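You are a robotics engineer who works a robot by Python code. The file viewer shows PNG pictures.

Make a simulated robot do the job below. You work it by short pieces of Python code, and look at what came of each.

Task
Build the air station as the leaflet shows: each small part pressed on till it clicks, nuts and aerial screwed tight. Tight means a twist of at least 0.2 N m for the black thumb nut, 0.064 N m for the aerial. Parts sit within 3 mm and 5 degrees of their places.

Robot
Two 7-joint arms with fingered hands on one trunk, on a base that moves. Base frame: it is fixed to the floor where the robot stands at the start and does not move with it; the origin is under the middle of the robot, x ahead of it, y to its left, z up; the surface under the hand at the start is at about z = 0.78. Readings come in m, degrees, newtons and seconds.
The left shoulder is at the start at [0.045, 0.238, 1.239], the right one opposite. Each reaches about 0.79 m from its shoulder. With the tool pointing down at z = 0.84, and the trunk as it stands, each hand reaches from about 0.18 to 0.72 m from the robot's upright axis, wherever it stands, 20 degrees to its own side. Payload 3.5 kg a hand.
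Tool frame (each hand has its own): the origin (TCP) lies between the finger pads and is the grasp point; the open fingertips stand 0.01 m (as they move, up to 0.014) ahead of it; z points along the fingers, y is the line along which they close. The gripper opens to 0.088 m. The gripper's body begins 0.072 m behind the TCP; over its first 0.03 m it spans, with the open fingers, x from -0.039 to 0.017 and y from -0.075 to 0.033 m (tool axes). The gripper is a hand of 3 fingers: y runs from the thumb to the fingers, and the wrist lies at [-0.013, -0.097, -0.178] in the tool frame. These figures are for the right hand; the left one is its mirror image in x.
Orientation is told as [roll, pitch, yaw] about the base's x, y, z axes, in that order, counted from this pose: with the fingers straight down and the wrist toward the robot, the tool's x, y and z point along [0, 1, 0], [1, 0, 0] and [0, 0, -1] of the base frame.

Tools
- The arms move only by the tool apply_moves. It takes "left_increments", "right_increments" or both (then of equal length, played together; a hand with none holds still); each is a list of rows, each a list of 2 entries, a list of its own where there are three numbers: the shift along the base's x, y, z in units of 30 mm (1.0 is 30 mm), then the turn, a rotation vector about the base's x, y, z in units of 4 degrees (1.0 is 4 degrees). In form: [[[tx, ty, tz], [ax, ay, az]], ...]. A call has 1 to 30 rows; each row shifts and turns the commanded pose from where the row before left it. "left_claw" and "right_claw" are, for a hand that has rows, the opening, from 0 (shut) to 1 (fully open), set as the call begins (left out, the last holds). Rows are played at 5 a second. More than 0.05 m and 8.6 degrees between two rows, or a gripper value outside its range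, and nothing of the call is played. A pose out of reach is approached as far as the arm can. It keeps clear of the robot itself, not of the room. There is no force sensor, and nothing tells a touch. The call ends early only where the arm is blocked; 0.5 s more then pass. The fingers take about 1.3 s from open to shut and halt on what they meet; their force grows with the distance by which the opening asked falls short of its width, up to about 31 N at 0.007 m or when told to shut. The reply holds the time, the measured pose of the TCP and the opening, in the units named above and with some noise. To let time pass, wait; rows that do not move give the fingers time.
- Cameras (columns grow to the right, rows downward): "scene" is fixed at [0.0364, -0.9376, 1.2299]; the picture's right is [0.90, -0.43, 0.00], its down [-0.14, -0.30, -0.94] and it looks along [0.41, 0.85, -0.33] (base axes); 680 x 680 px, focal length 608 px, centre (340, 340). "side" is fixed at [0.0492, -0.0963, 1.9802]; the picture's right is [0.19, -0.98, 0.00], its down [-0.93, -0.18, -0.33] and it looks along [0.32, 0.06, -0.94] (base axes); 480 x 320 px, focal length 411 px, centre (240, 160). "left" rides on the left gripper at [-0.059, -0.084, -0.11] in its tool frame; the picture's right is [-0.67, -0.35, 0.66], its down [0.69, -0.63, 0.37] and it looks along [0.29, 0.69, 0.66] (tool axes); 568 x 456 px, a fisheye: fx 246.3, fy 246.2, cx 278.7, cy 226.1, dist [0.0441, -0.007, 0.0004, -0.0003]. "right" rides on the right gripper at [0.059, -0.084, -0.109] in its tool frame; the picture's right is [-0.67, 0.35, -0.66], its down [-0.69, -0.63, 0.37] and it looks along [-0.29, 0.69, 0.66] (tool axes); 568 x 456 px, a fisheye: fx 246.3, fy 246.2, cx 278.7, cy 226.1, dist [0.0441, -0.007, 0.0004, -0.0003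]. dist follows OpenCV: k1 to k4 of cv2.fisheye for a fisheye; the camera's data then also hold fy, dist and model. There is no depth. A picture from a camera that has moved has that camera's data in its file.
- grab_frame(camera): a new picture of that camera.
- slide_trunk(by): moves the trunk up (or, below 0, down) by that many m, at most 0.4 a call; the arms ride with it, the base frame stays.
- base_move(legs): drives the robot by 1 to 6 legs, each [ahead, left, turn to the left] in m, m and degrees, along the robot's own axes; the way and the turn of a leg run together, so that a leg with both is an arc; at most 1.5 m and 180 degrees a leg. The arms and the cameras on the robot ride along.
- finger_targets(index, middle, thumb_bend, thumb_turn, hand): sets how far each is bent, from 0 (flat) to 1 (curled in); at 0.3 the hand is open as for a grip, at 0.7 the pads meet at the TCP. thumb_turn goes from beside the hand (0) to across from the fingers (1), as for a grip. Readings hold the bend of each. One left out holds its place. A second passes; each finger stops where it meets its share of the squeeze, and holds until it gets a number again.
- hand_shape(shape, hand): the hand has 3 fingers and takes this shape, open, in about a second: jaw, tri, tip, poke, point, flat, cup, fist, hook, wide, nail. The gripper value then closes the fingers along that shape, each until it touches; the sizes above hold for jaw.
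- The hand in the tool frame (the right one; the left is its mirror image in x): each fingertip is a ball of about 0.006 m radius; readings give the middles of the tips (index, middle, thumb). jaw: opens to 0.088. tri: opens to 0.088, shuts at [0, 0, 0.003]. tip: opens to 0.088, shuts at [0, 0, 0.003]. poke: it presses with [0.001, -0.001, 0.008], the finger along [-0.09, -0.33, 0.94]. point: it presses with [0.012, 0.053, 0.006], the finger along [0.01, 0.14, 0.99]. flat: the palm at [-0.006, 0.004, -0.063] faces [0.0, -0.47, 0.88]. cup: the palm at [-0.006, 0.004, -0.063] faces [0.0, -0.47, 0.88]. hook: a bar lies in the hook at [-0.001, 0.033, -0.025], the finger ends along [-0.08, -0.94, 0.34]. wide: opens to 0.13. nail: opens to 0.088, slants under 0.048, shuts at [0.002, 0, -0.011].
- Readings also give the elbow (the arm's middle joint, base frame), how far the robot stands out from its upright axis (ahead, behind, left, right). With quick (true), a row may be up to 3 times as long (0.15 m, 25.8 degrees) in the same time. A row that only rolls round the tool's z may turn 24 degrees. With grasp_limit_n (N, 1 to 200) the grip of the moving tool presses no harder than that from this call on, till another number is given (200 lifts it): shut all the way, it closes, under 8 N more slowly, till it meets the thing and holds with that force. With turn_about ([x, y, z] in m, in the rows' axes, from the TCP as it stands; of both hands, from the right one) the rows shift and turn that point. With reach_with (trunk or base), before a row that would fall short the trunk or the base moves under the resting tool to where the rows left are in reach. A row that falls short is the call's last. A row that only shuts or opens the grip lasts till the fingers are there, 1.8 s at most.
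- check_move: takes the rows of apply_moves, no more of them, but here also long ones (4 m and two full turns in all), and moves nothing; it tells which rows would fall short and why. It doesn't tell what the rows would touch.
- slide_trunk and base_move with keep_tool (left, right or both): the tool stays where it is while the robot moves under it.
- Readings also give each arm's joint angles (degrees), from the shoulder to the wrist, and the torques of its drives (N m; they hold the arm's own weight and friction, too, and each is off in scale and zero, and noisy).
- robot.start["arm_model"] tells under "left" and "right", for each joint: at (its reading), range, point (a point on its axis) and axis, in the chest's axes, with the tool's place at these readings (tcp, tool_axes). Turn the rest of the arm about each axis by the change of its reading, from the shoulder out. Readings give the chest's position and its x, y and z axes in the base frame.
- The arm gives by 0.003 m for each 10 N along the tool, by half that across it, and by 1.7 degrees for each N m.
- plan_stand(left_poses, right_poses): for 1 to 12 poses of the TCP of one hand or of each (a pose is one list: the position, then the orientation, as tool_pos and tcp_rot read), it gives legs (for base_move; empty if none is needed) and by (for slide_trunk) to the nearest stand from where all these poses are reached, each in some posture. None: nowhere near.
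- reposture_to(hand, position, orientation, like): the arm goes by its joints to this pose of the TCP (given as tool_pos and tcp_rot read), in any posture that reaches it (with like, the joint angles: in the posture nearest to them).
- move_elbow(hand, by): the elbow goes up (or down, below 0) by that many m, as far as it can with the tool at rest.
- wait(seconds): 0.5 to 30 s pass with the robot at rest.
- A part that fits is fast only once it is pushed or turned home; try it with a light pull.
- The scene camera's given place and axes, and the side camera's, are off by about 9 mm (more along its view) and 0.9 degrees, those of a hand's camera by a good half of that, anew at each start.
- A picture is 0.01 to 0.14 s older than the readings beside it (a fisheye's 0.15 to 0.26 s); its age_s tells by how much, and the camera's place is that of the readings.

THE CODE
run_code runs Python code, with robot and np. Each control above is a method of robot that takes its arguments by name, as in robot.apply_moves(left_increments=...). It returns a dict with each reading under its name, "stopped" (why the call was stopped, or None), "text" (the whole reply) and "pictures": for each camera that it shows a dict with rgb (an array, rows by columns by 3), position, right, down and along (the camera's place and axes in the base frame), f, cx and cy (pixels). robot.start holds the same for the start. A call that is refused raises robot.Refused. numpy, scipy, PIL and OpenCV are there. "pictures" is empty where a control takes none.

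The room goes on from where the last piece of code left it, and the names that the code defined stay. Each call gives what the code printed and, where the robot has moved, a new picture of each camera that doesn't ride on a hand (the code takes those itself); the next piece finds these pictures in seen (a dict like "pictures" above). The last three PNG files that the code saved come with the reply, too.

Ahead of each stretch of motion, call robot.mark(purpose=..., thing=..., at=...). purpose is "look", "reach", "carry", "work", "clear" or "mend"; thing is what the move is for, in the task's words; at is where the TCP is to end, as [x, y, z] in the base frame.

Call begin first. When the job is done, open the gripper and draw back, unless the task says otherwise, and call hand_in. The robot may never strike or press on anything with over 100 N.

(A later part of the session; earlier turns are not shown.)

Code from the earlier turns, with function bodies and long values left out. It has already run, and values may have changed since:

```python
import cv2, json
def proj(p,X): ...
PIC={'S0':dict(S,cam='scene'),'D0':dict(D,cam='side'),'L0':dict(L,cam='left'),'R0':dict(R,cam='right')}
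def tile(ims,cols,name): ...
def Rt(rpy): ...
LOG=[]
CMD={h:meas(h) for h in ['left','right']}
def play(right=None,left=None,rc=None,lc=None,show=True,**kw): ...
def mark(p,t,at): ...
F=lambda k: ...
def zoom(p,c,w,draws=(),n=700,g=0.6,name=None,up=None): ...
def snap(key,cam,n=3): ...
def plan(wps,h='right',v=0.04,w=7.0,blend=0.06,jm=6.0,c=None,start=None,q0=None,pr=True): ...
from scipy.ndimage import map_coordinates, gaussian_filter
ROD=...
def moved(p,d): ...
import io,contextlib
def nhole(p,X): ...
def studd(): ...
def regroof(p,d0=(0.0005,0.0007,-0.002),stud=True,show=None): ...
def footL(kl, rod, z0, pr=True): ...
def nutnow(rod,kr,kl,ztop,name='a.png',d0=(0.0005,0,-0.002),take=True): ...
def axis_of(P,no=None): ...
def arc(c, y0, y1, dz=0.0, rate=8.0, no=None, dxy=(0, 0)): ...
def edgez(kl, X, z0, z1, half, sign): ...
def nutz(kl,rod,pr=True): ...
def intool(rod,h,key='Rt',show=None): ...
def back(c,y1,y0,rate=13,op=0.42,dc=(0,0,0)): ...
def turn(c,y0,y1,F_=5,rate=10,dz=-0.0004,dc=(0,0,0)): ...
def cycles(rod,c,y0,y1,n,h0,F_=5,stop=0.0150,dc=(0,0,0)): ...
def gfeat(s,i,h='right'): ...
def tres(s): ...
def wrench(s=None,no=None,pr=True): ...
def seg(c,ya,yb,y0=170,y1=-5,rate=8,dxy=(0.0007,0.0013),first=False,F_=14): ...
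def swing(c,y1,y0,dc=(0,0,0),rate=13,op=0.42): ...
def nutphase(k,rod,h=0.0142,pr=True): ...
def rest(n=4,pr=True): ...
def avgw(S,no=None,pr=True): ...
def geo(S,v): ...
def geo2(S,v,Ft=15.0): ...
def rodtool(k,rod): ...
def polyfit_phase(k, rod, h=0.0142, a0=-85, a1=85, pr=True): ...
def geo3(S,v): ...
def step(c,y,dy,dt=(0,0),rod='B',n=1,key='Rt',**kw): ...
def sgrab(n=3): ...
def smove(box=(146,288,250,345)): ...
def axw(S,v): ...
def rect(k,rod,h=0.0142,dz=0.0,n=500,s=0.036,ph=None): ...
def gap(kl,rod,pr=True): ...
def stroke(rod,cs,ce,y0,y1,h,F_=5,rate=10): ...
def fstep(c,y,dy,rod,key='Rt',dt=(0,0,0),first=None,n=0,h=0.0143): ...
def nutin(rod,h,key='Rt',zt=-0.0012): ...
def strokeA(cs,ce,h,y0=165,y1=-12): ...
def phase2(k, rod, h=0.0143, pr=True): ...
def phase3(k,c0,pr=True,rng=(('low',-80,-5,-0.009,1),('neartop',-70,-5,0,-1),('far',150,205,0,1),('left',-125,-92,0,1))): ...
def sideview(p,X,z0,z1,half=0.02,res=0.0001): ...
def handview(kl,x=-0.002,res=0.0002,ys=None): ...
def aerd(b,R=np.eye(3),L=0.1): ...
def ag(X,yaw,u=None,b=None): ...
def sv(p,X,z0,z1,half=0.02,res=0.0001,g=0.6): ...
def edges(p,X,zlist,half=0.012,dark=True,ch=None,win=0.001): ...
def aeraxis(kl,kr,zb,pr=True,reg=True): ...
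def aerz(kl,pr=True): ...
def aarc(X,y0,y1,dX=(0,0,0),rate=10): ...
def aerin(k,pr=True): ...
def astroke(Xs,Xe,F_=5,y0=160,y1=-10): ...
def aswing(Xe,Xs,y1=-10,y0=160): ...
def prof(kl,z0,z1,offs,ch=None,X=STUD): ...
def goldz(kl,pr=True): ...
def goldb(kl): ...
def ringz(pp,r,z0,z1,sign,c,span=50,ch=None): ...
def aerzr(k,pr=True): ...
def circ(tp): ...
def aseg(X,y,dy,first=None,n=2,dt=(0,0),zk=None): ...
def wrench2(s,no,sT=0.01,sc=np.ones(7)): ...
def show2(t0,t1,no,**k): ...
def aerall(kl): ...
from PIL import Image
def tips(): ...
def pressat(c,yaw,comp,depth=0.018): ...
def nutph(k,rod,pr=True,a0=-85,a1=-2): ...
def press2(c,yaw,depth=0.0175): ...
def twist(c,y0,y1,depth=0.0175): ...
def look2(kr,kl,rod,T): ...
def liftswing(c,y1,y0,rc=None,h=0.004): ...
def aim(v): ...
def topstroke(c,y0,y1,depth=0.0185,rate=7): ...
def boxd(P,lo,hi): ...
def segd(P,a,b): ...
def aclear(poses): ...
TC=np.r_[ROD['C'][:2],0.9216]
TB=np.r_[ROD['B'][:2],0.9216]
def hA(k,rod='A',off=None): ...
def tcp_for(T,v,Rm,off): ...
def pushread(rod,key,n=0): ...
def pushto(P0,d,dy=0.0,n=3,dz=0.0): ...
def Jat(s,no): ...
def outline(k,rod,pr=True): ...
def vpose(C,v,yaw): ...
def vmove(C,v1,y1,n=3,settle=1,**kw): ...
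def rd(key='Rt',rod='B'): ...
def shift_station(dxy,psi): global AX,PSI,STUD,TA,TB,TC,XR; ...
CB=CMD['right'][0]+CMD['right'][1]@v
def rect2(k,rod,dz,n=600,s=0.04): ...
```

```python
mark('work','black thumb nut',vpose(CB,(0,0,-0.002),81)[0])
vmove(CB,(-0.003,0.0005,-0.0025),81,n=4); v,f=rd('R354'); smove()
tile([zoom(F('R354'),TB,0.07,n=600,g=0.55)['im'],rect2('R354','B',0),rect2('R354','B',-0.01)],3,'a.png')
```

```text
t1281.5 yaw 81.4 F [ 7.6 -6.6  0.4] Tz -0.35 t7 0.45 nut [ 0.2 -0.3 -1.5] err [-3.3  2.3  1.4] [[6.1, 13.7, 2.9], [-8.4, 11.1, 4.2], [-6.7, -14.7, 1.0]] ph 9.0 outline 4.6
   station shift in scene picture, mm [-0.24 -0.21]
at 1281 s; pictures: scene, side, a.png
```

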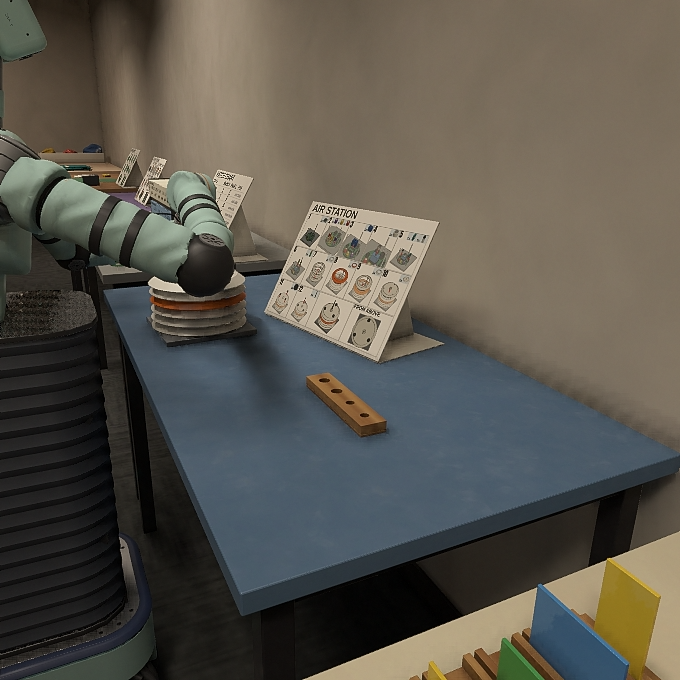

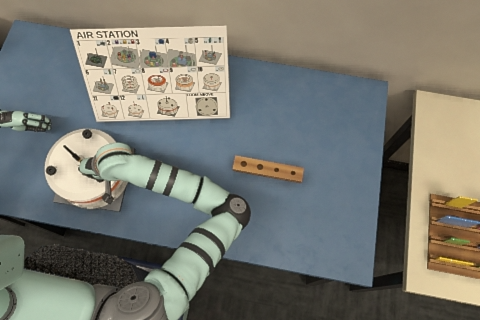

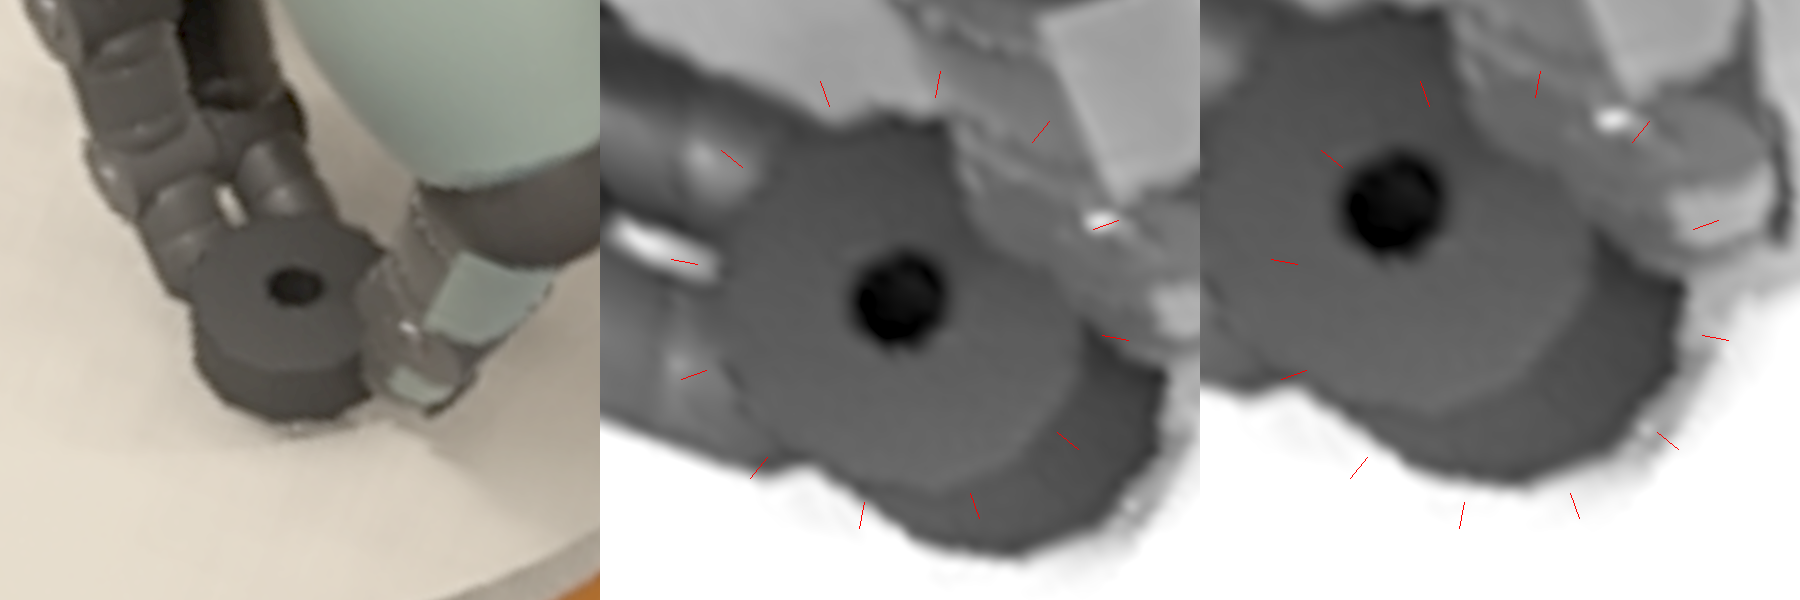

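```python
mark('work','black thumb nut',vpose(CB,(0,0,-0.002),69)[0])
vmove(CB,(-0.003,0.0005,-0.0025),69,n=4); v,f=rd('R355'); smove(); print(tres(LOG[-1]).round(2))
tile([zoom(F('R355'),TB,0.07,n=600,g=0.55)['im'],rect2('R355','B',0),rect2('R355','B',-0.01)],3,'a.png')
```

```text
t1282.7 yaw 68.6 F [ 8.2 -6.  -1.5] Tz -0.01 t7 0.22 nut [ 0.8 -1.5 -2.6] err [-3.2  2.6  1. ] [[4.1, 13.3, 2.5], [-9.4, 9.5, 2.6], [-9.8, -11.9, -0.9]] ph 10.7 outline 7.3
   station shift in scene picture, mm [-0.26 -0.24]
[-2.5  -1.37 -1.4   3.03  1.9   0.65  0.22]
at 1283 s; pictures: scene, side, a.png
```

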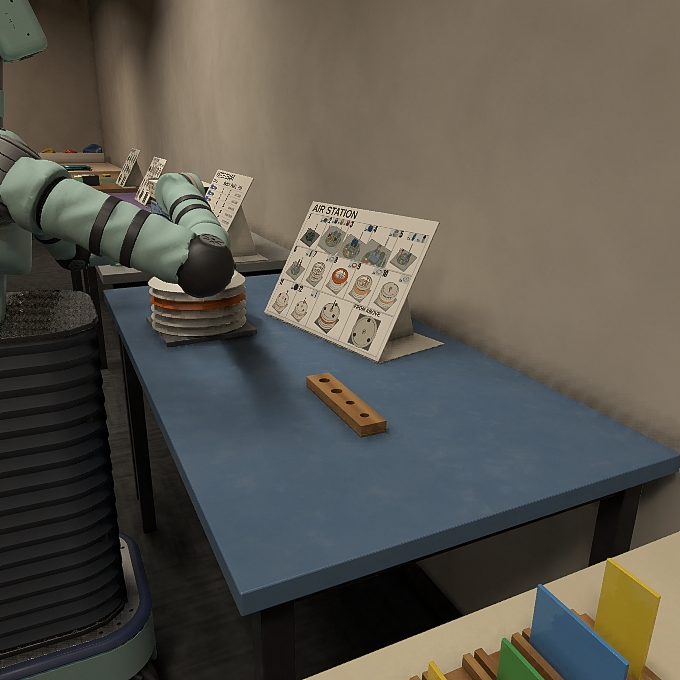

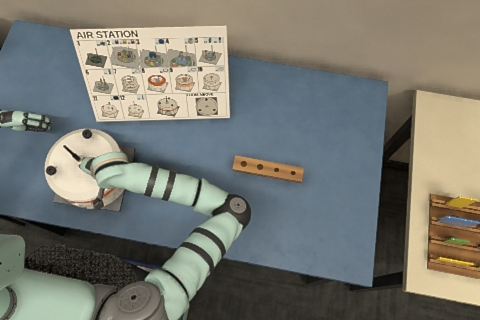

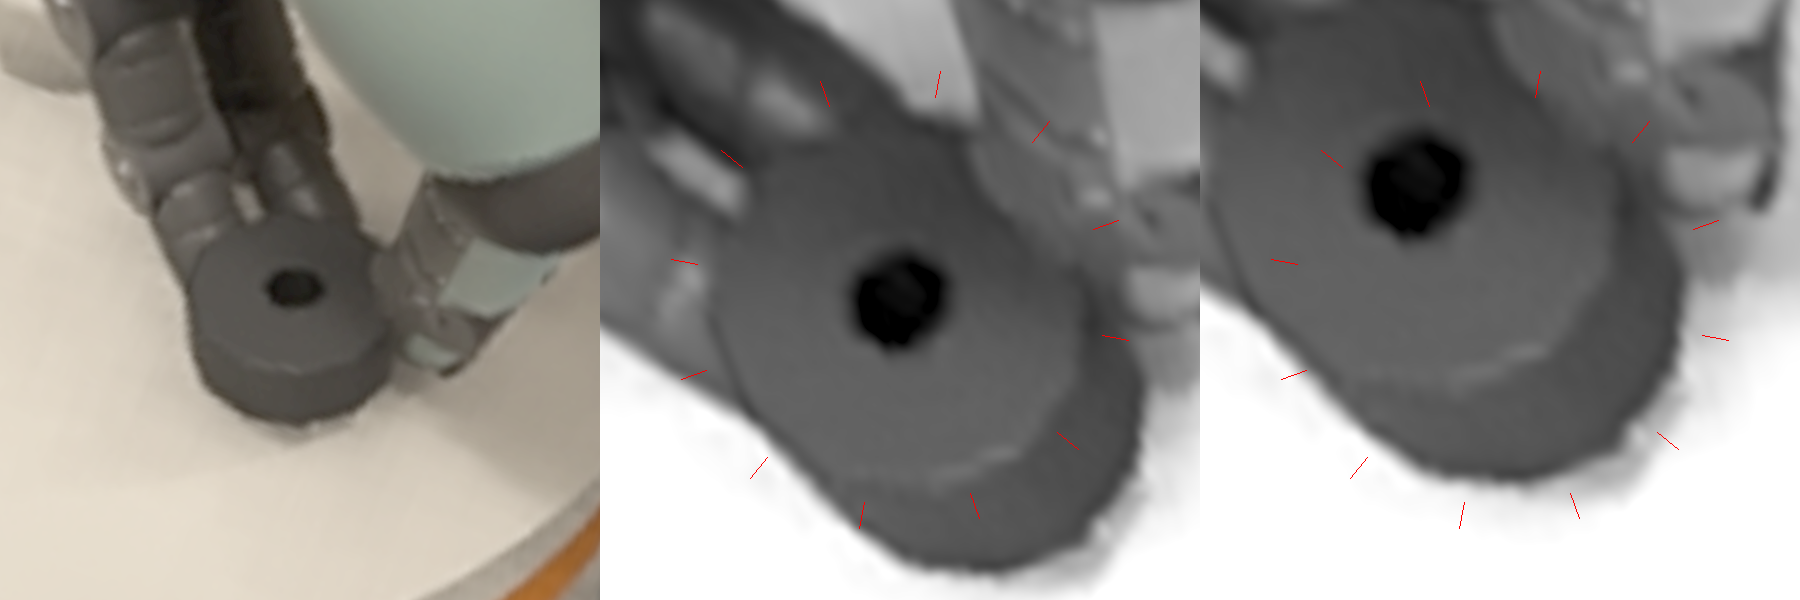

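```python
mark('clear','black thumb nut',vpose(CB,(0,0,0.016),76)[0])
vmove(CB,(0.0,-0.001,-0.002),72,n=2,settle=1,rc=0.42)
vmove(CB,(0.0,-0.001,0.017),76,n=3,settle=2); snap('R356','right',n=16); nutphase('R356','B'); outline('R356','B'); phase2('R356','B')
offC=CB-TB; print(offC)
wC=[(np.array([0.345,0.298,0.955]),Rt((0,0,92))),(np.array([0.415,0.335,0.955]),Rt((0,0,114))),vpose(TC+offC,(0.001,-0.002,0.016),130)]
sC=plan(wC,blend=0.04,jm=7.0); print(aclear(sC)); tile([rect2('R356','B',0),rect2('R356','B',-0.01)],2,'a.png')
```

```text
in tool [ 0.3 -0.9 18.6] phase 10.1 amp 0.11
R356 n 199 phase 8.5 rest [ 1.08 -0.24 12.92 10.38] rms 0.19
R356 ['low 8.5 (0.11)', 'neartop 10.8 (0.11)', 'far 8.5 (0.16)', 'left 10.7 (0.13)']
[0.001  0.0003 0.0023]
rows 16 q2 max 42 q range [66, 11, -52, 52, 92, -111, -39] [85, 42, -47, 123, 134, -84, 38] end [85, 11, -49, 52, 134, -111, -39] ikerr 0.0001 elbow z min 1.04 end el [0.29 0.13 1.08]
[ 8 11 14 19 22 23 22 20 19 20 22 25 28 34 38 40]
at 1285 s; pictures: scene, side, a.png
```

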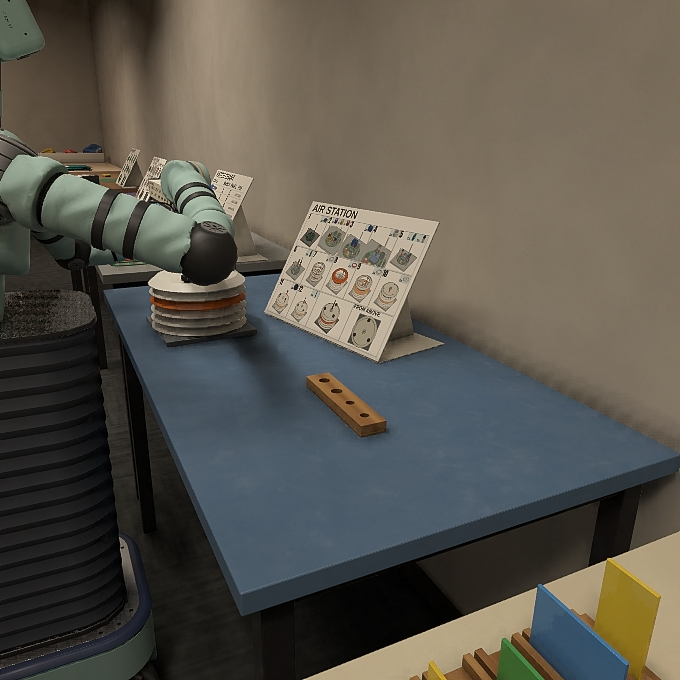

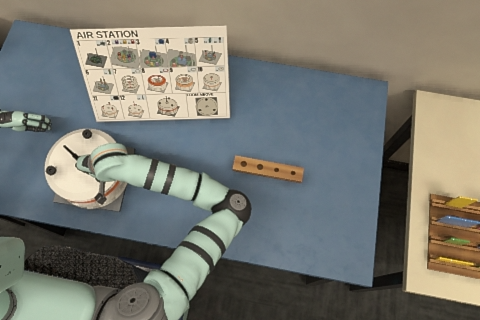

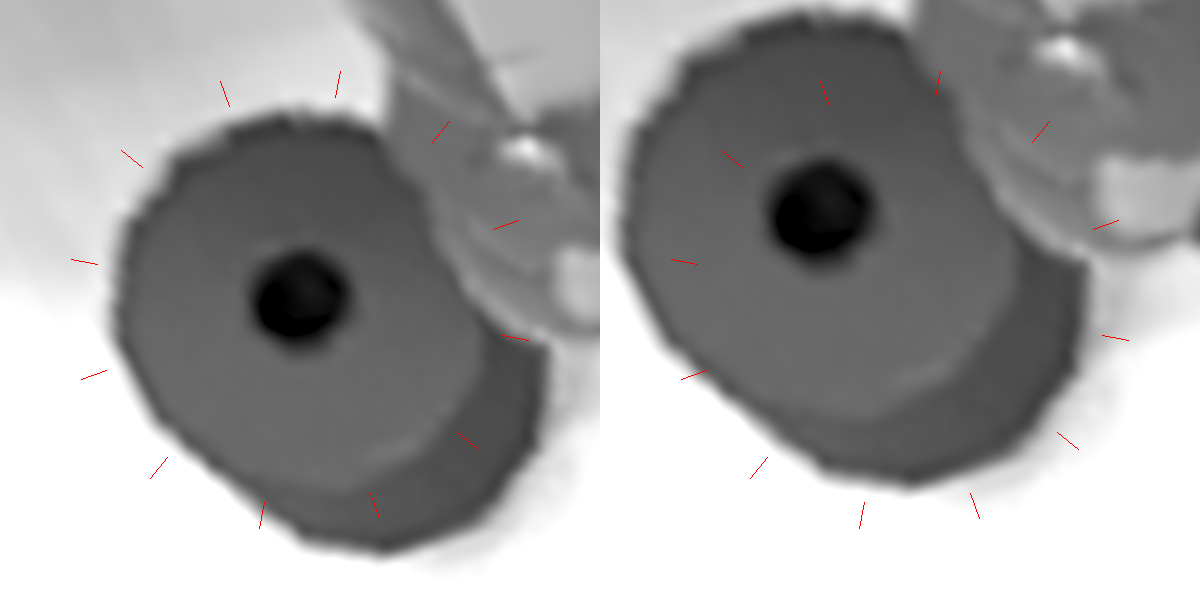

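```python
v,ph=nutphase('R356','B',pr=False); CB=CMD['right'][0]+CMD['right'][1]@v+[0.0008,0.0006,0]
mark('reach','black thumb nut',vpose(CB,(0.002,-0.002,-0.002),122)[0])
vmove(CB,(0.0015,-0.002,-0.0017),122,n=6,settle=2); v,f=rd('R357')
CB=CMD['right'][0]+CMD['right'][1]@v
mark('work','black thumb nut',vpose(CB,(0.0,0.002,-0.002),92)[0])
vmove(CB,(0.0018,-0.002,-0.002),122,n=2,settle=2,rc=0.0,grasp_limit_n=200)
vmove(CB,(0.002,0.0055,-0.0023),106,n=5); v,f=rd('R358')
if np.linalg.norm(f[:2])<19:
    vmove(CB,(-0.002,0.004,-0.0025),94,n=4); v,f=rd('R359'); smove()
    tile([zoom(F('R359'),TB,0.07,n=600,g=0.55)['im'],rect2('R359','B',0),rect2('R359','B',-0.01)],3,'a.png')
```

```text
Traceback (most recent call last):
  File "code518", line 3, in <module>
    vmove(CB,(0.0015,-0.002,-0.0017),122,n=6,settle=2); v,f=rd('R357')
    ~~~~~^^^^^^^^^^^^^^^^^^^^^^^^^^^^^^^^^^^^^^^^^^^^^
  File "code505", line 4, in vmove
    s=[vpose(C,v0+(np.array(v1)-v0)*u,y0+(y1-y0)*u) for u in f]; return play(right=s+[s[-1]]*settle,show=False,**kw)
                                                                        ~~~~^^^^^^^^^^^^^^^^^^^^^^^^^^^^^^^^^^^^^^^^
  File "code10", line 54, in play
    r=robot.apply_moves(**a)
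Refused: row 2 steps farther than a row can; nothing moved
at 1285 s; pictures: scene, side
```

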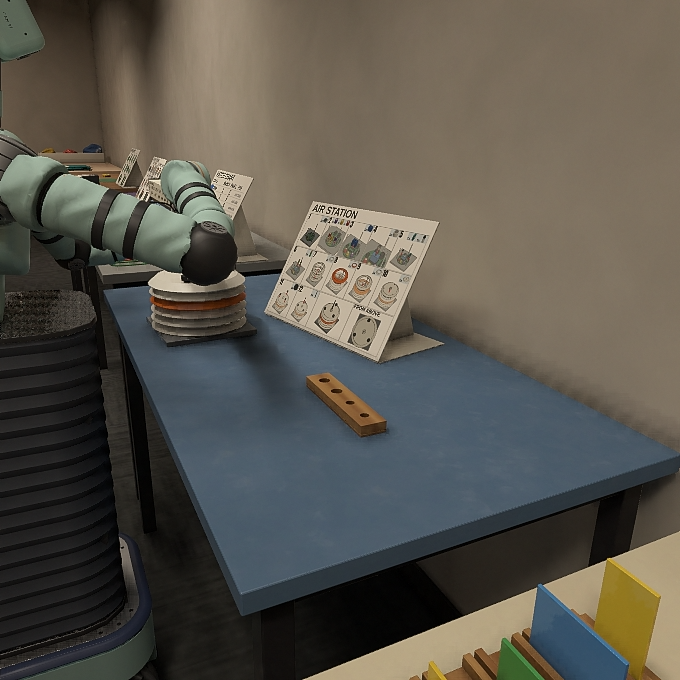

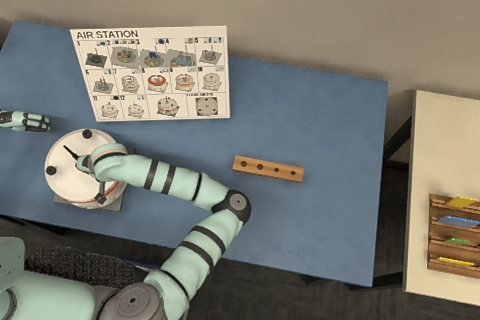

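```python
mark('reach','black thumb nut',vpose(CB,(0.002,-0.002,-0.002),122)[0])
vmove(CB,(0.0015,-0.002,-0.0015),122,n=7,settle=2); v,f=rd('R357')
CB=CMD['right'][0]+CMD['right'][1]@v
mark('work','black thumb nut',vpose(CB,(0.0,0.002,-0.002),92)[0])
vmove(CB,(0.0018,-0.002,-0.002),122,n=2,settle=2,rc=0.0,grasp_limit_n=200)
vmove(CB,(0.002,0.0055,-0.0023),106,n=5); v,f=rd('R358')
if np.linalg.norm(f[:2])<19:
    vmove(CB,(-0.002,0.004,-0.0025),94,n=4); v,f=rd('R359'); smove()
    tile([zoom(F('R359'),TB,0.07,n=600,g=0.55)['im'],rect2('R359','B',0),rect2('R359','B',-0.01)],3,'a.png')
```

```text
t1286.8 yaw 122.0 F [-0.5  0.3 -0.3] Tz -0.04 t7 0.02 nut [ 2.3 -0.3 -2.3] err [-0.4  0.2  0.3] [[5.3, 23.8, 4.0], [-8.6, 25.4, 3.3], [0.7, -25.0, 2.8]] ph 7.9 outline 8.6
t1290.3 yaw 106.1 F [  7.3 -13.5  -1. ] Tz -0.01 t7 0.09 nut [ 3.9  0.7 -2.6] err [-1.5  5.1  2.4] [[5.7, 14.9, 3.9], [-7.7, 9.6, 3.5], [-5.6, -12.2, 1.4]] ph 9.8 outline 8.4
t1291.6 yaw 93.9 F [  9.8 -10.7  -0.2] Tz -0.03 t7 0.21 nut [ 2.5 -0.1 -2.9] err [-3.4  3.1  0.4] [[6.8, 14.5, 3.2], [-8.7, 9.4, 2.6], [-9.8, -10.9, -1.2]] ph 10.1 outline 6.5
   station shift in scene picture, mm [-0.18 -0.14]
at 1292 s; pictures: scene, side, a.png
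```

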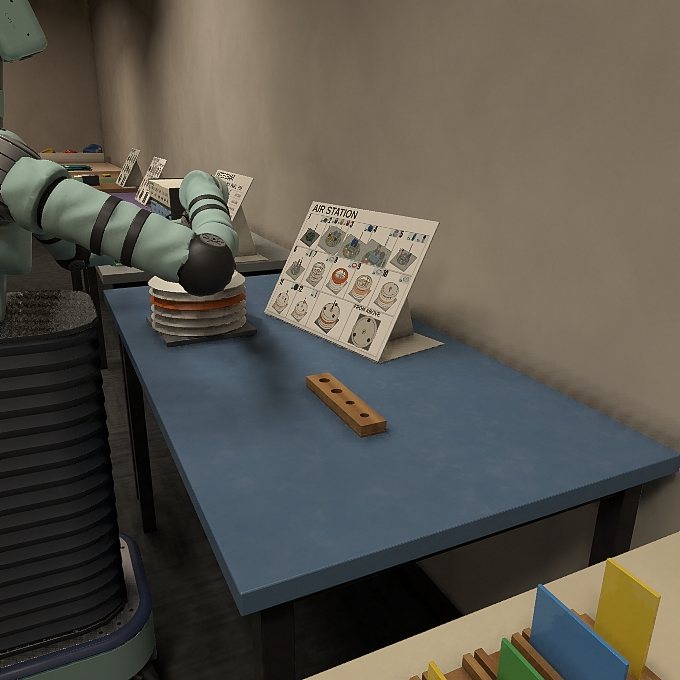

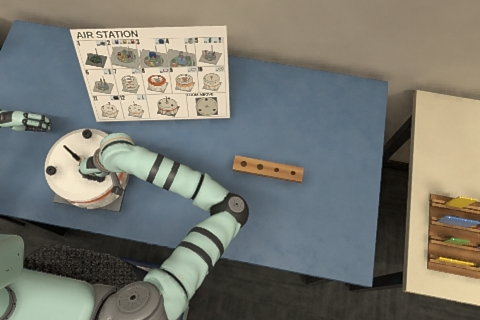

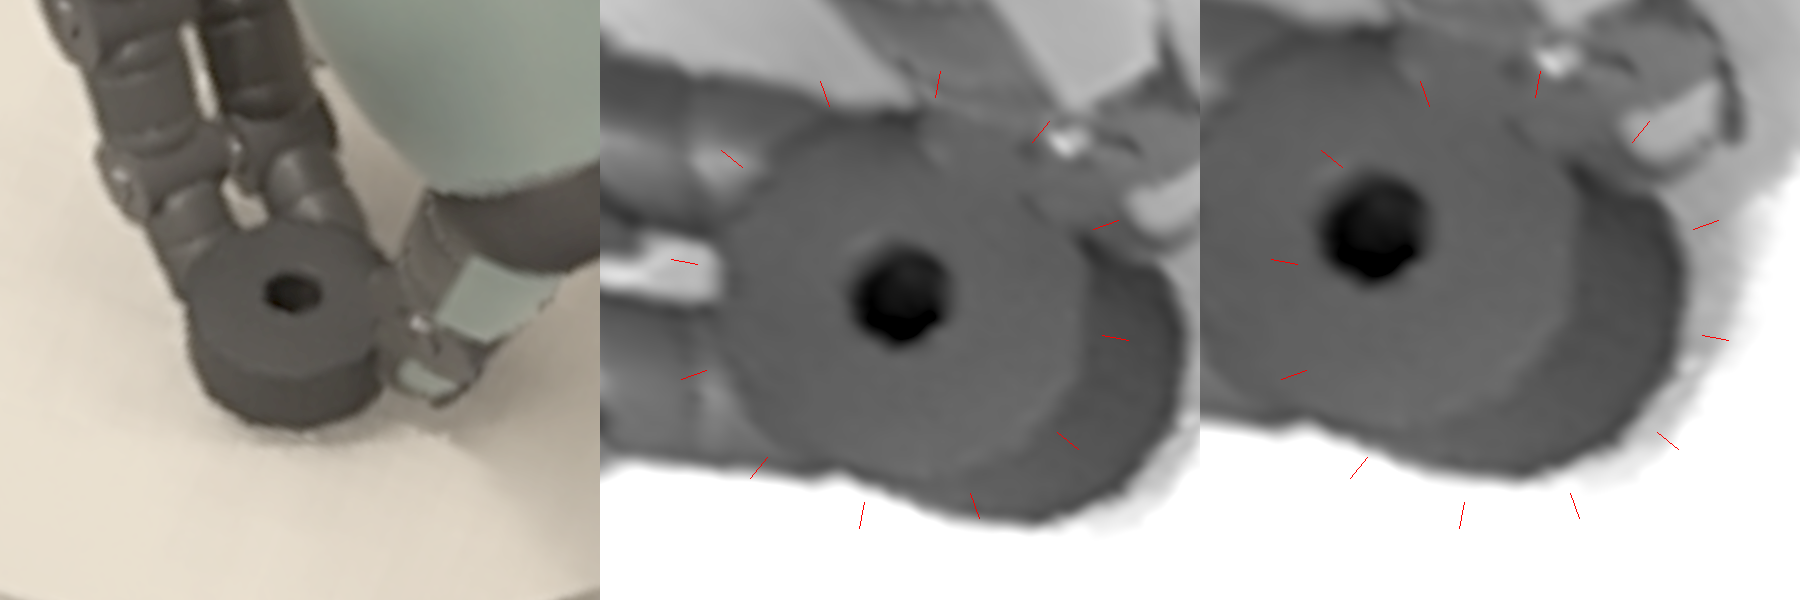

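```python
mark('clear','black thumb nut',vpose(CB,(0,0,0.016),96)[0])
vmove(CB,(0.001,-0.001,-0.002),95,n=2,settle=1,rc=0.42)
offC=np.array([0.001,0.0005,0.002]); P=CMD['right']
wC=[(P[0]+[0.002,-0.003,0.022],Rt((0,0,97))),(np.array([0.35,0.298,0.955]),Rt((0,0,104))),(np.array([0.418,0.335,0.955]),Rt((0,0,118))),vpose(TC+offC,(-0.0005,-0.002,0.024),130),vpose(TC+offC,(-0.0005,-0.002,0.010),130)]
sC=plan(wC,blend=0.03,jm=7.0); cl=aclear(sC); print(cl, [round(p[0][2],3) for p in sC])
if cl.min()>=8:
    mark('reach','black thumb nut',sC[-1][0]); play(right=sC+[sC[-1]]*2); v,f=rd('R360','C')
    tile([zoom(F('R360'),TC,0.07,n=600,g=0.55)['im'],rect2('R360','C',0),rect2('R360','C',-0.01)],3,'a.png')
```

```text
rows 14 q2 max 39 q range [64, 11, -51, 53, 104, -110, -40] [85, 39, -47, 116, 135, -84, 10] end [84, 11, -49, 53, 134, -110, -40] ikerr 0.0001 elbow z min 1.03 end el [0.29 0.13 1.08]
[13 11 14 22 25 24 22 22 23 24 30 38 39 39] [np.float64(0.931), np.float64(0.942), np.float64(0.95), np.float64(0.953), np.float64(0.955), np.float64(0.955), np.float64(0.955), np.float64(0.955), np.float64(0.954), np.float64(0.952), np.float64(0.95), np.float64(0.945), np.float64(0.938), np.float64(0.934)]
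t1296.0 right [0.4163 0.4018 0.9325] [  0.   -0.1 129.6] err mm [-0.5  0.3 -1.1] w 0.0366 q [84, 11, -50, 54, 134, -109, -40] el [0.29, 0.13, 1.08]
t1296.0 yaw 129.6 F [-0.2 -0.2 -0.2] Tz -0.06 t7 0.04 nut [-0.2 -0.1 10.9] err [0.2 0.5 1.1] [[4.6, 23.8, 2.8], [-8.6, 26.0, 3.2], [-0.3, -24.9, 3.5]] ph 0.1 outline 27.9
at 1296 s; pictures: scene, side, a.png
```

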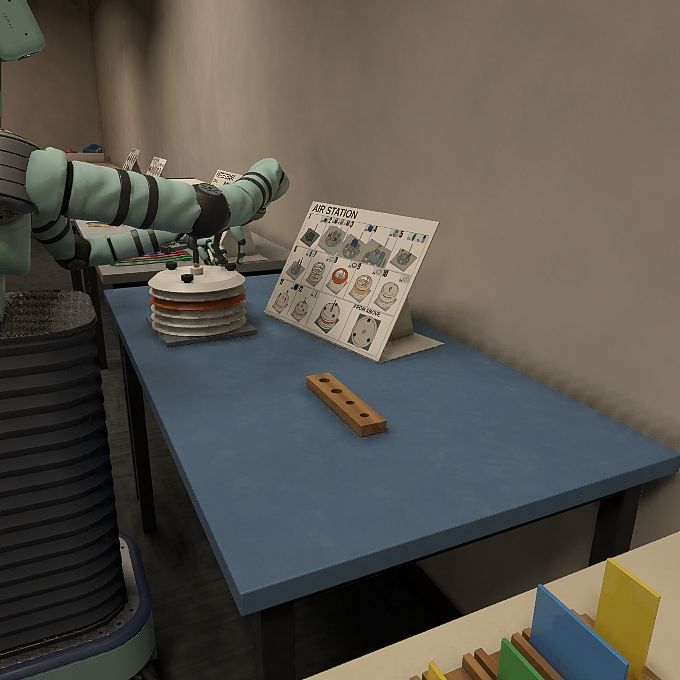

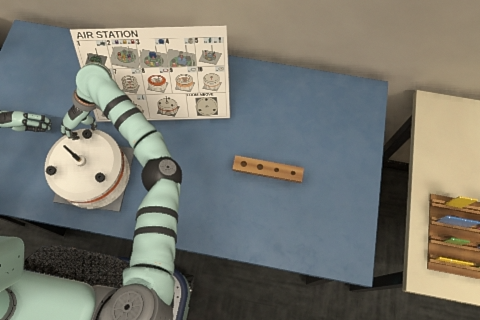

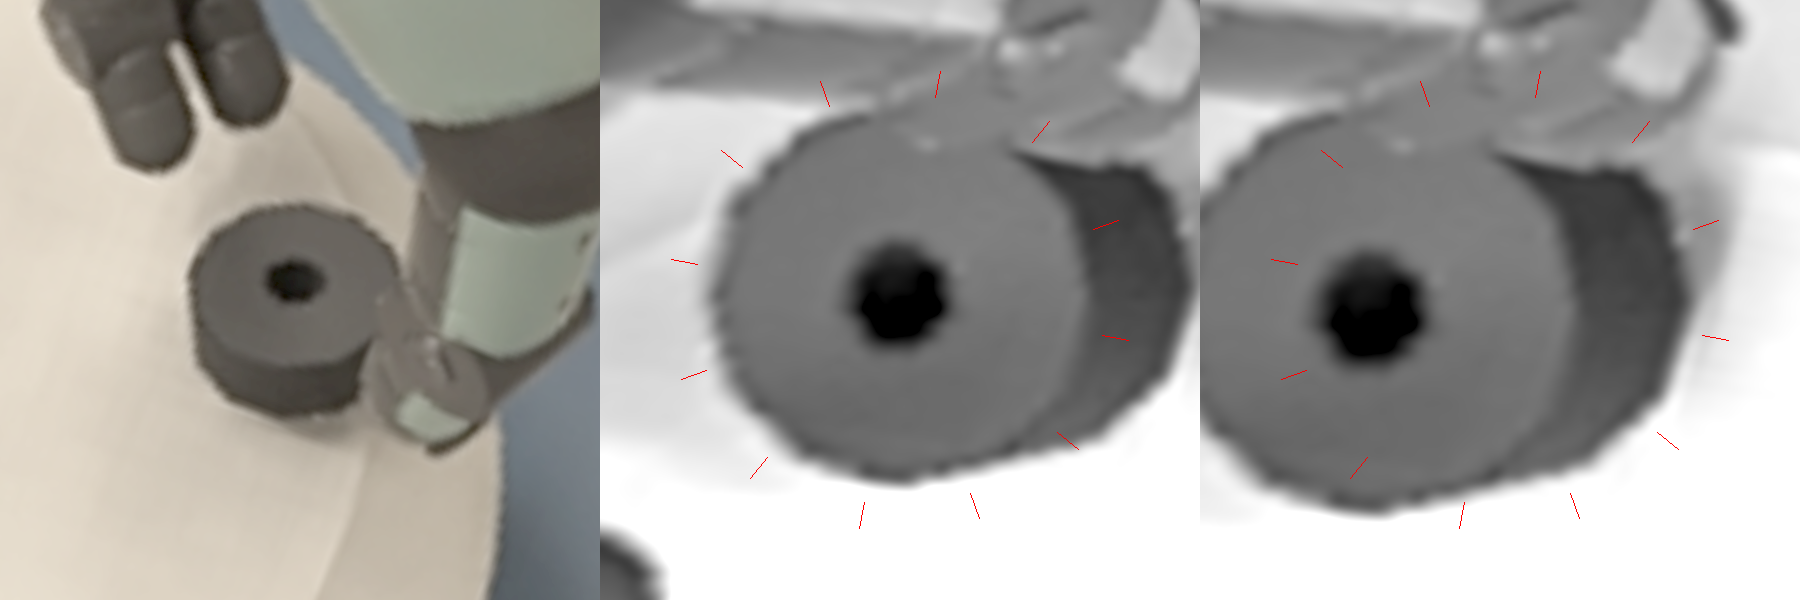

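```python
CC=CMD['right'][0]+CMD['right'][1]@v; SREF=sgrab()
mark('reach','black thumb nut',vpose(CC,(-0.0007,-0.002,-0.002),130)[0])
vmove(CC,(-0.0007,-0.002,-0.002),130,n=3,settle=0)
mark('work','black thumb nut',vpose(CC,(-0.001,0.002,-0.002),117)[0])
vmove(CC,(-0.0007,-0.002,-0.002),130,n=2,settle=2,rc=0.0,grasp_limit_n=200); v,f=rd('Rt','C')
vmove(CC,(0.001,0.0055,-0.0023),117,n=4); v,f=rd('R361','C'); smove()
tile([zoom(F('R361'),TC,0.07,n=600,g=0.55)['im'],rect2('R361','C',0),rect2('R361','C',-0.01)],3,'a.png')
```

```text
t1299.0 yaw 129.6 F [-4.8  2.3  0.7] Tz -0.09 t7 -0.07 nut [-1.3 -1.9 -2.3] err [ 1.4 -0.4 -0.5] [[9.6, 8.1, 2.8], [-9.0, 12.6, 2.9], [-0.7, -17.5, 1.9]] ph 0.2 outline 28.2
t1300.2 yaw 117.5 F [-8.9 -8.1 -0.6] Tz -0.17 t7 -0.20 nut [-3.   0.1 -2.3] err [ 3.5  4.7 -0.8] [[6.3, 11.7, 4.4], [-12.9, 13.4, 3.9], [-1.8, -15.8, 1.8]] ph 28.6 outline 25.4
   station shift in scene picture, mm [-0.03  0.02]
at 1300 s; pictures: scene, side, a.png
```

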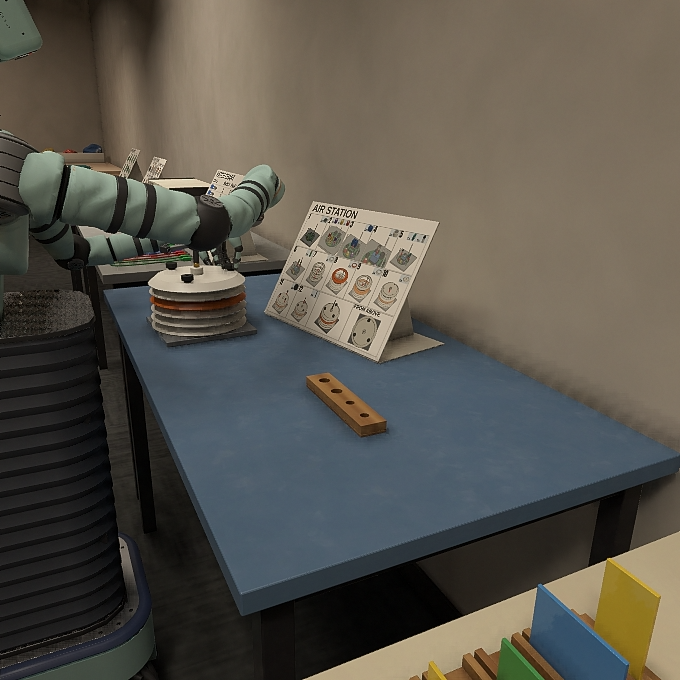

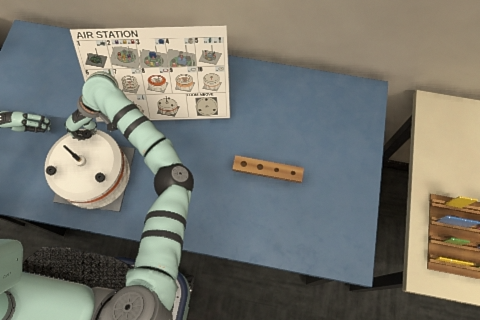

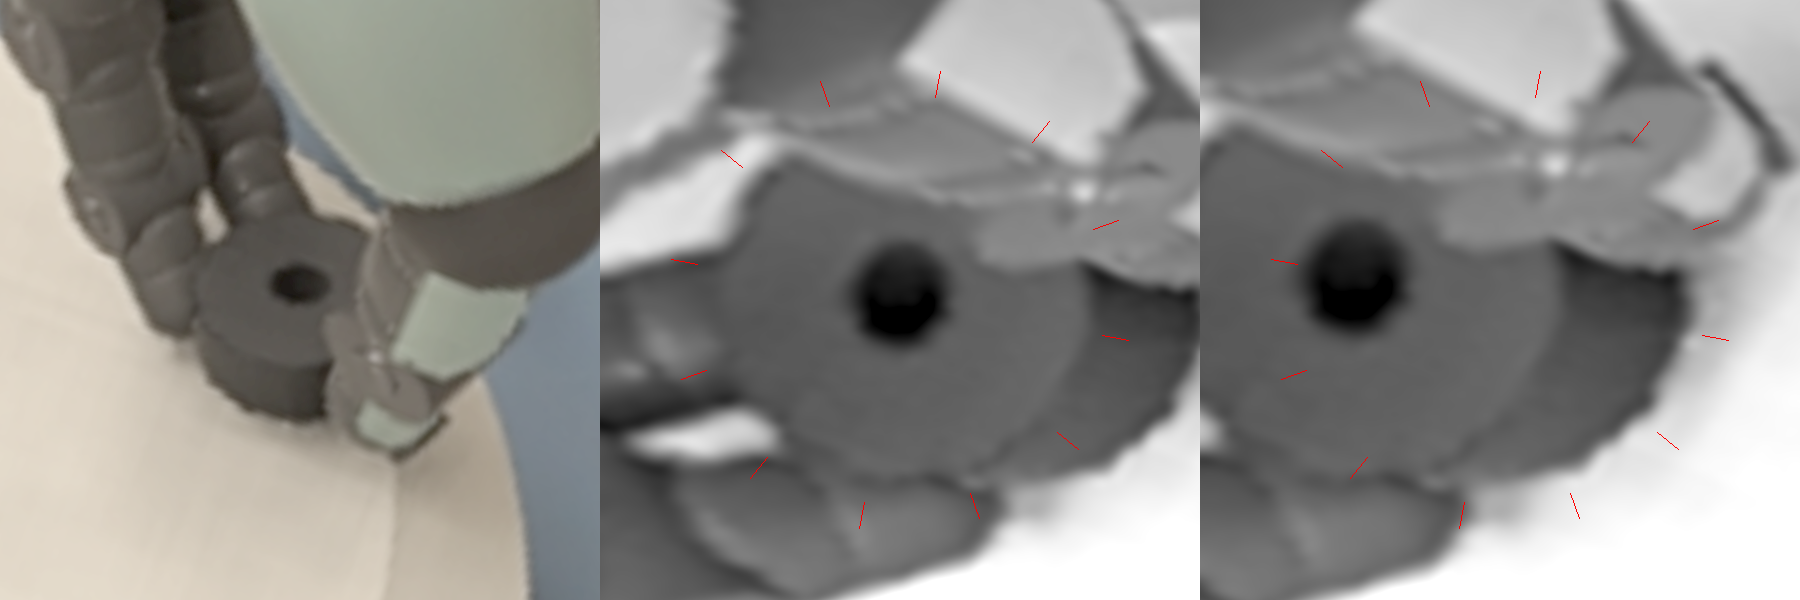

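```python
def cstep(C,v1,y1,key,rod,T,n=4):
    mark('work','black thumb nut',vpose(C,(-0.001,0.002,-0.002),y1)[0])
    r=vmove(C,v1,y1,n=n); v,f=rd(key,rod); smove()
    tile([zoom(F(key),T,0.07,n=600,g=0.55)['im'],rect2(key,rod,0),rect2(key,rod,-0.01)],3,'a.png'); return v,f
v,f=cstep(CC,(0.0015,0.008,-0.0023),105,'R362','C',TC)
```

```text
t1301.6 yaw 105.3 F [ -2.6 -14.2  -0. ] Tz 0.01 t7 -0.19 nut [-2.2  3.  -2.2] err [ 3.6  4.4 -1. ] [[6.9, 13.5, 3.9], [-14.3, 11.7, 3.8], [7.4, -12.2, 0.5]] ph 12.0 outline 7.3
   station shift in scene picture, mm [-0.04  0.06]
at 1302 s; pictures: scene, side, a.png
```

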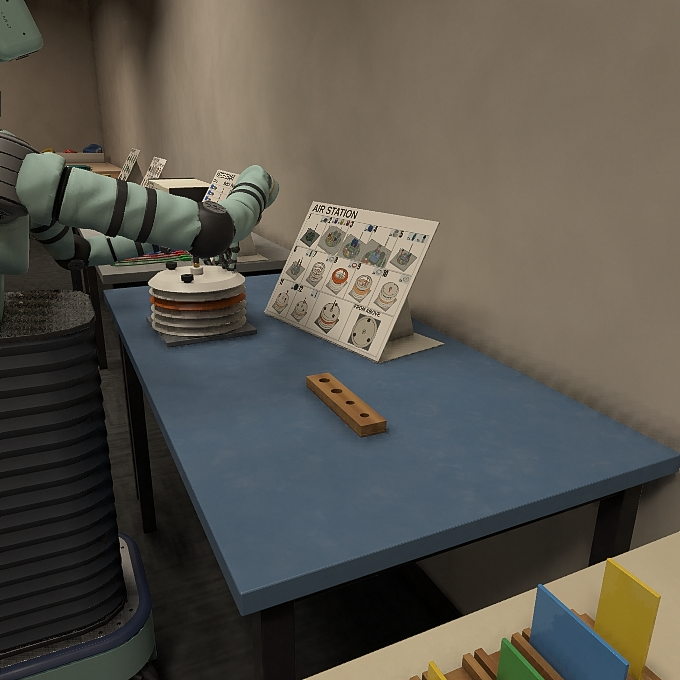

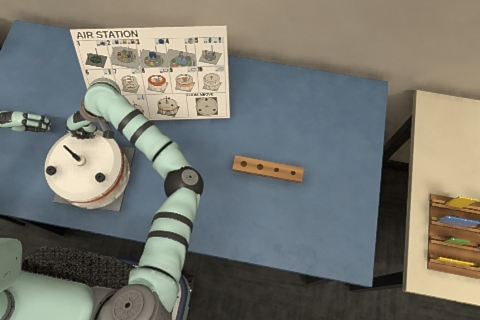

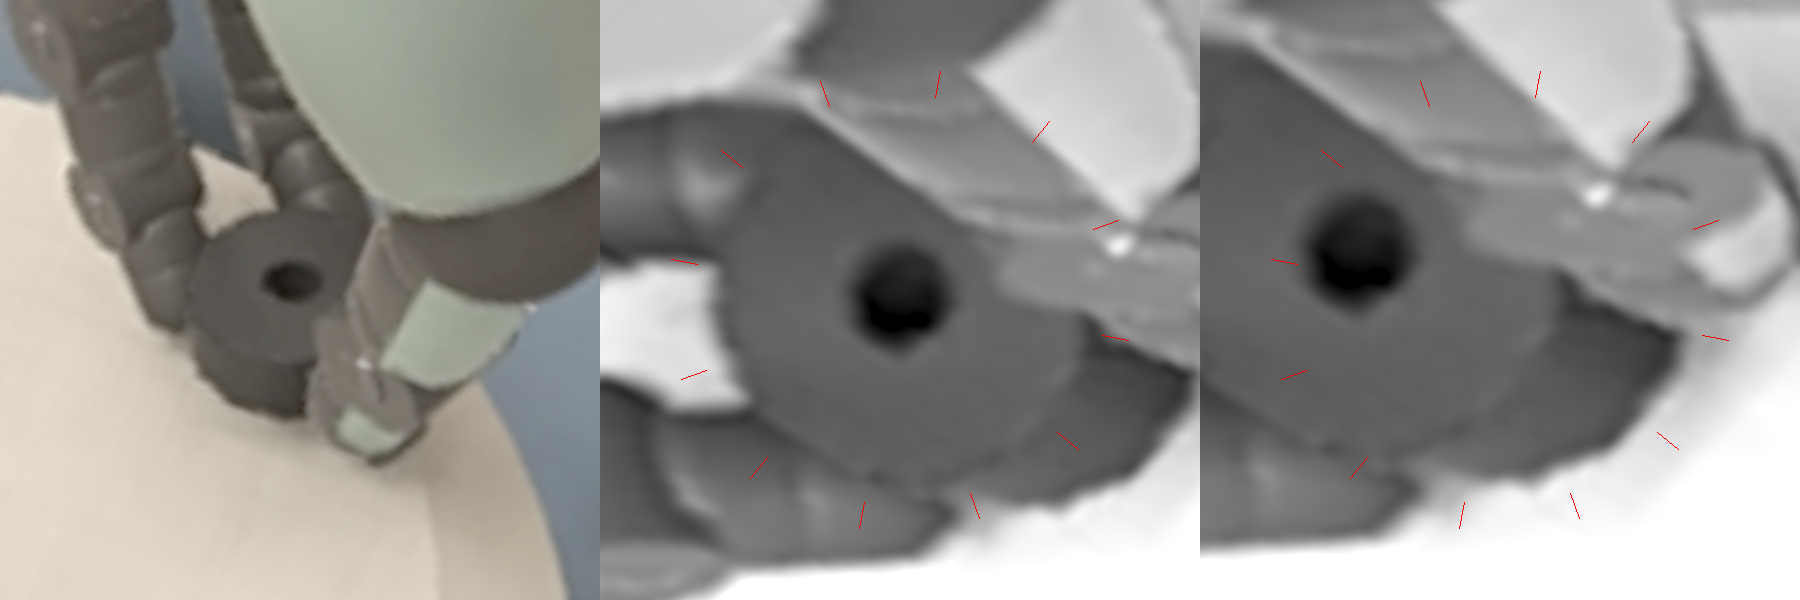

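```python
v,f=cstep(CC,(0.0025,0.0075,-0.0025),93,'R363','C',TC)
```

```text
t1303.1 yaw 93.0 F [  7.2 -26.2   0.6] Tz 0.11 t7 -0.08 nut [ 0.2 -3.  -1.5] err [ 0.   7.6 -0.9] [[4.2, 10.4, 4.5], [-10.1, 7.5, 4.4], [8.5, 9.3, -5.9]] ph 11.9 outline 5.9
   station shift in scene picture, mm [1.69 0.43]
at 1303 s; pictures: scene, side, a.png
```

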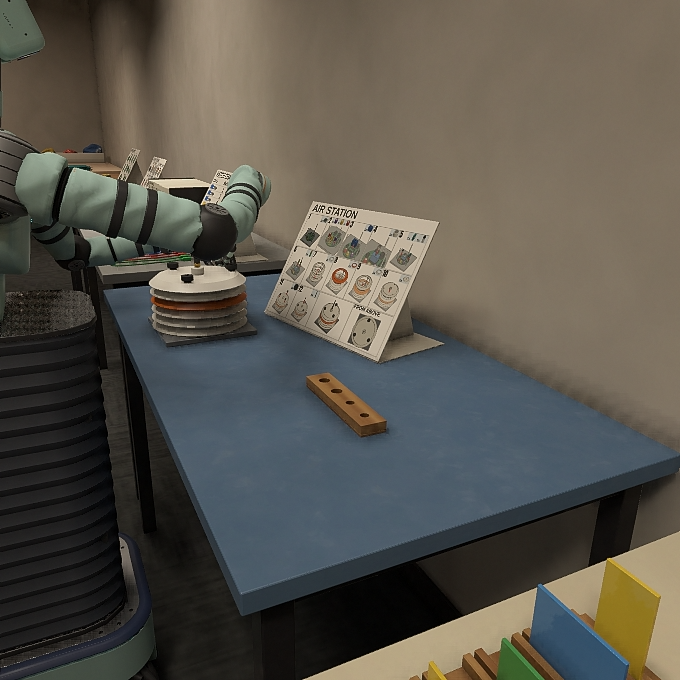

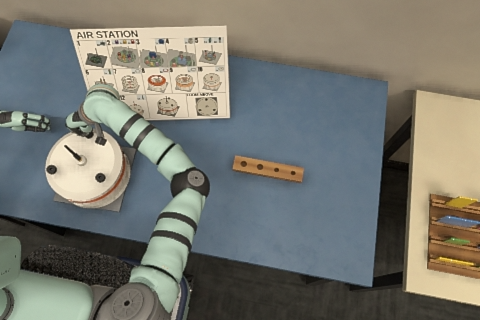

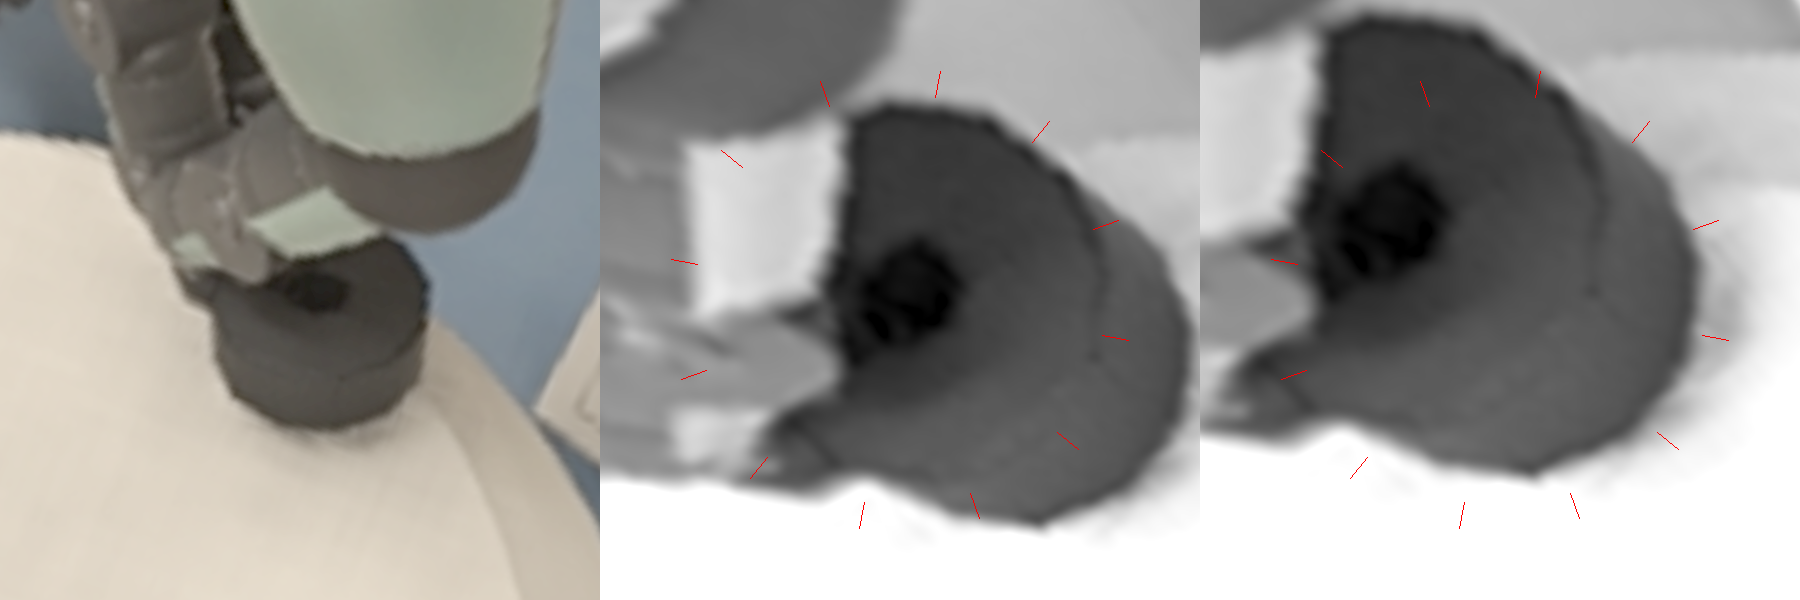

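```python
mark('mend','black thumb nut',vpose(CC,(0,-0.002,0.016),93)[0])
vmove(CC,(-0.001,-0.011,-0.002),93,n=3,settle=0); vmove(CC,(-0.001,-0.008,0.016),93,n=3,settle=0); vmove(CC,(-0.001,0.0,0.017),93,n=3,settle=2,rc=0.42)
snap('R364','right',n=16); snap('L222','left',n=16); smove(); p=F('R364'); d=regroof(p); pp=moved(p,d); print(nhole(pp,TC),TC); print(regroof(F('R360')), nhole(moved(F('R360'),regroof(F('R360'))),TC), regroof(F('R335')))
nutphase('R364','C'); outline('R364','C'); phase2('R364','C')
tile([rect2('R364','C',0),rect2('R364','C',-0.01)],2,'a.png'); Image.fromarray(PIC['L222']['rgb']).resize((1136,912),Image.LANCZOS).save('b.png')
```

```text
station shift in scene picture, mm [1.88 0.54]
reg mm [ 0.  -0.4 -1.5] n 100 med 0.86 | [0.4182 0.3972 0.9216] [0.4175 0.3998 0.9216]
reg mm [ 1.4 -2.  -0.3] n 103 med 0.97 | reg mm [ 1.4 -2.  -0.3] n 103 med 0.97 | reg mm [ 3.5 -4.5 -0.9] n 102 med 0.85 | [ 0.0014 -0.002  -0.0003  0.      0.      0.    ] [0.4177 0.4003 0.9216] [ 0.0035 -0.0045 -0.0009  0.      0.      0.    ]
    in tool [-2.8 -5.4 16. ] phase 12.8 amp 0.11
R364 n 31 phase 12.2 rest [ 0.14 -3.03 12.32  9.  ] rms 0.05
R364 ['low 13.3 (0.13)', 'neartop 13.5 (0.12)', 'far 13.4 (0.30)', 'left 8.9 (0.35)']
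at 1307 s; pictures: scene, side, a.png, b.png
```

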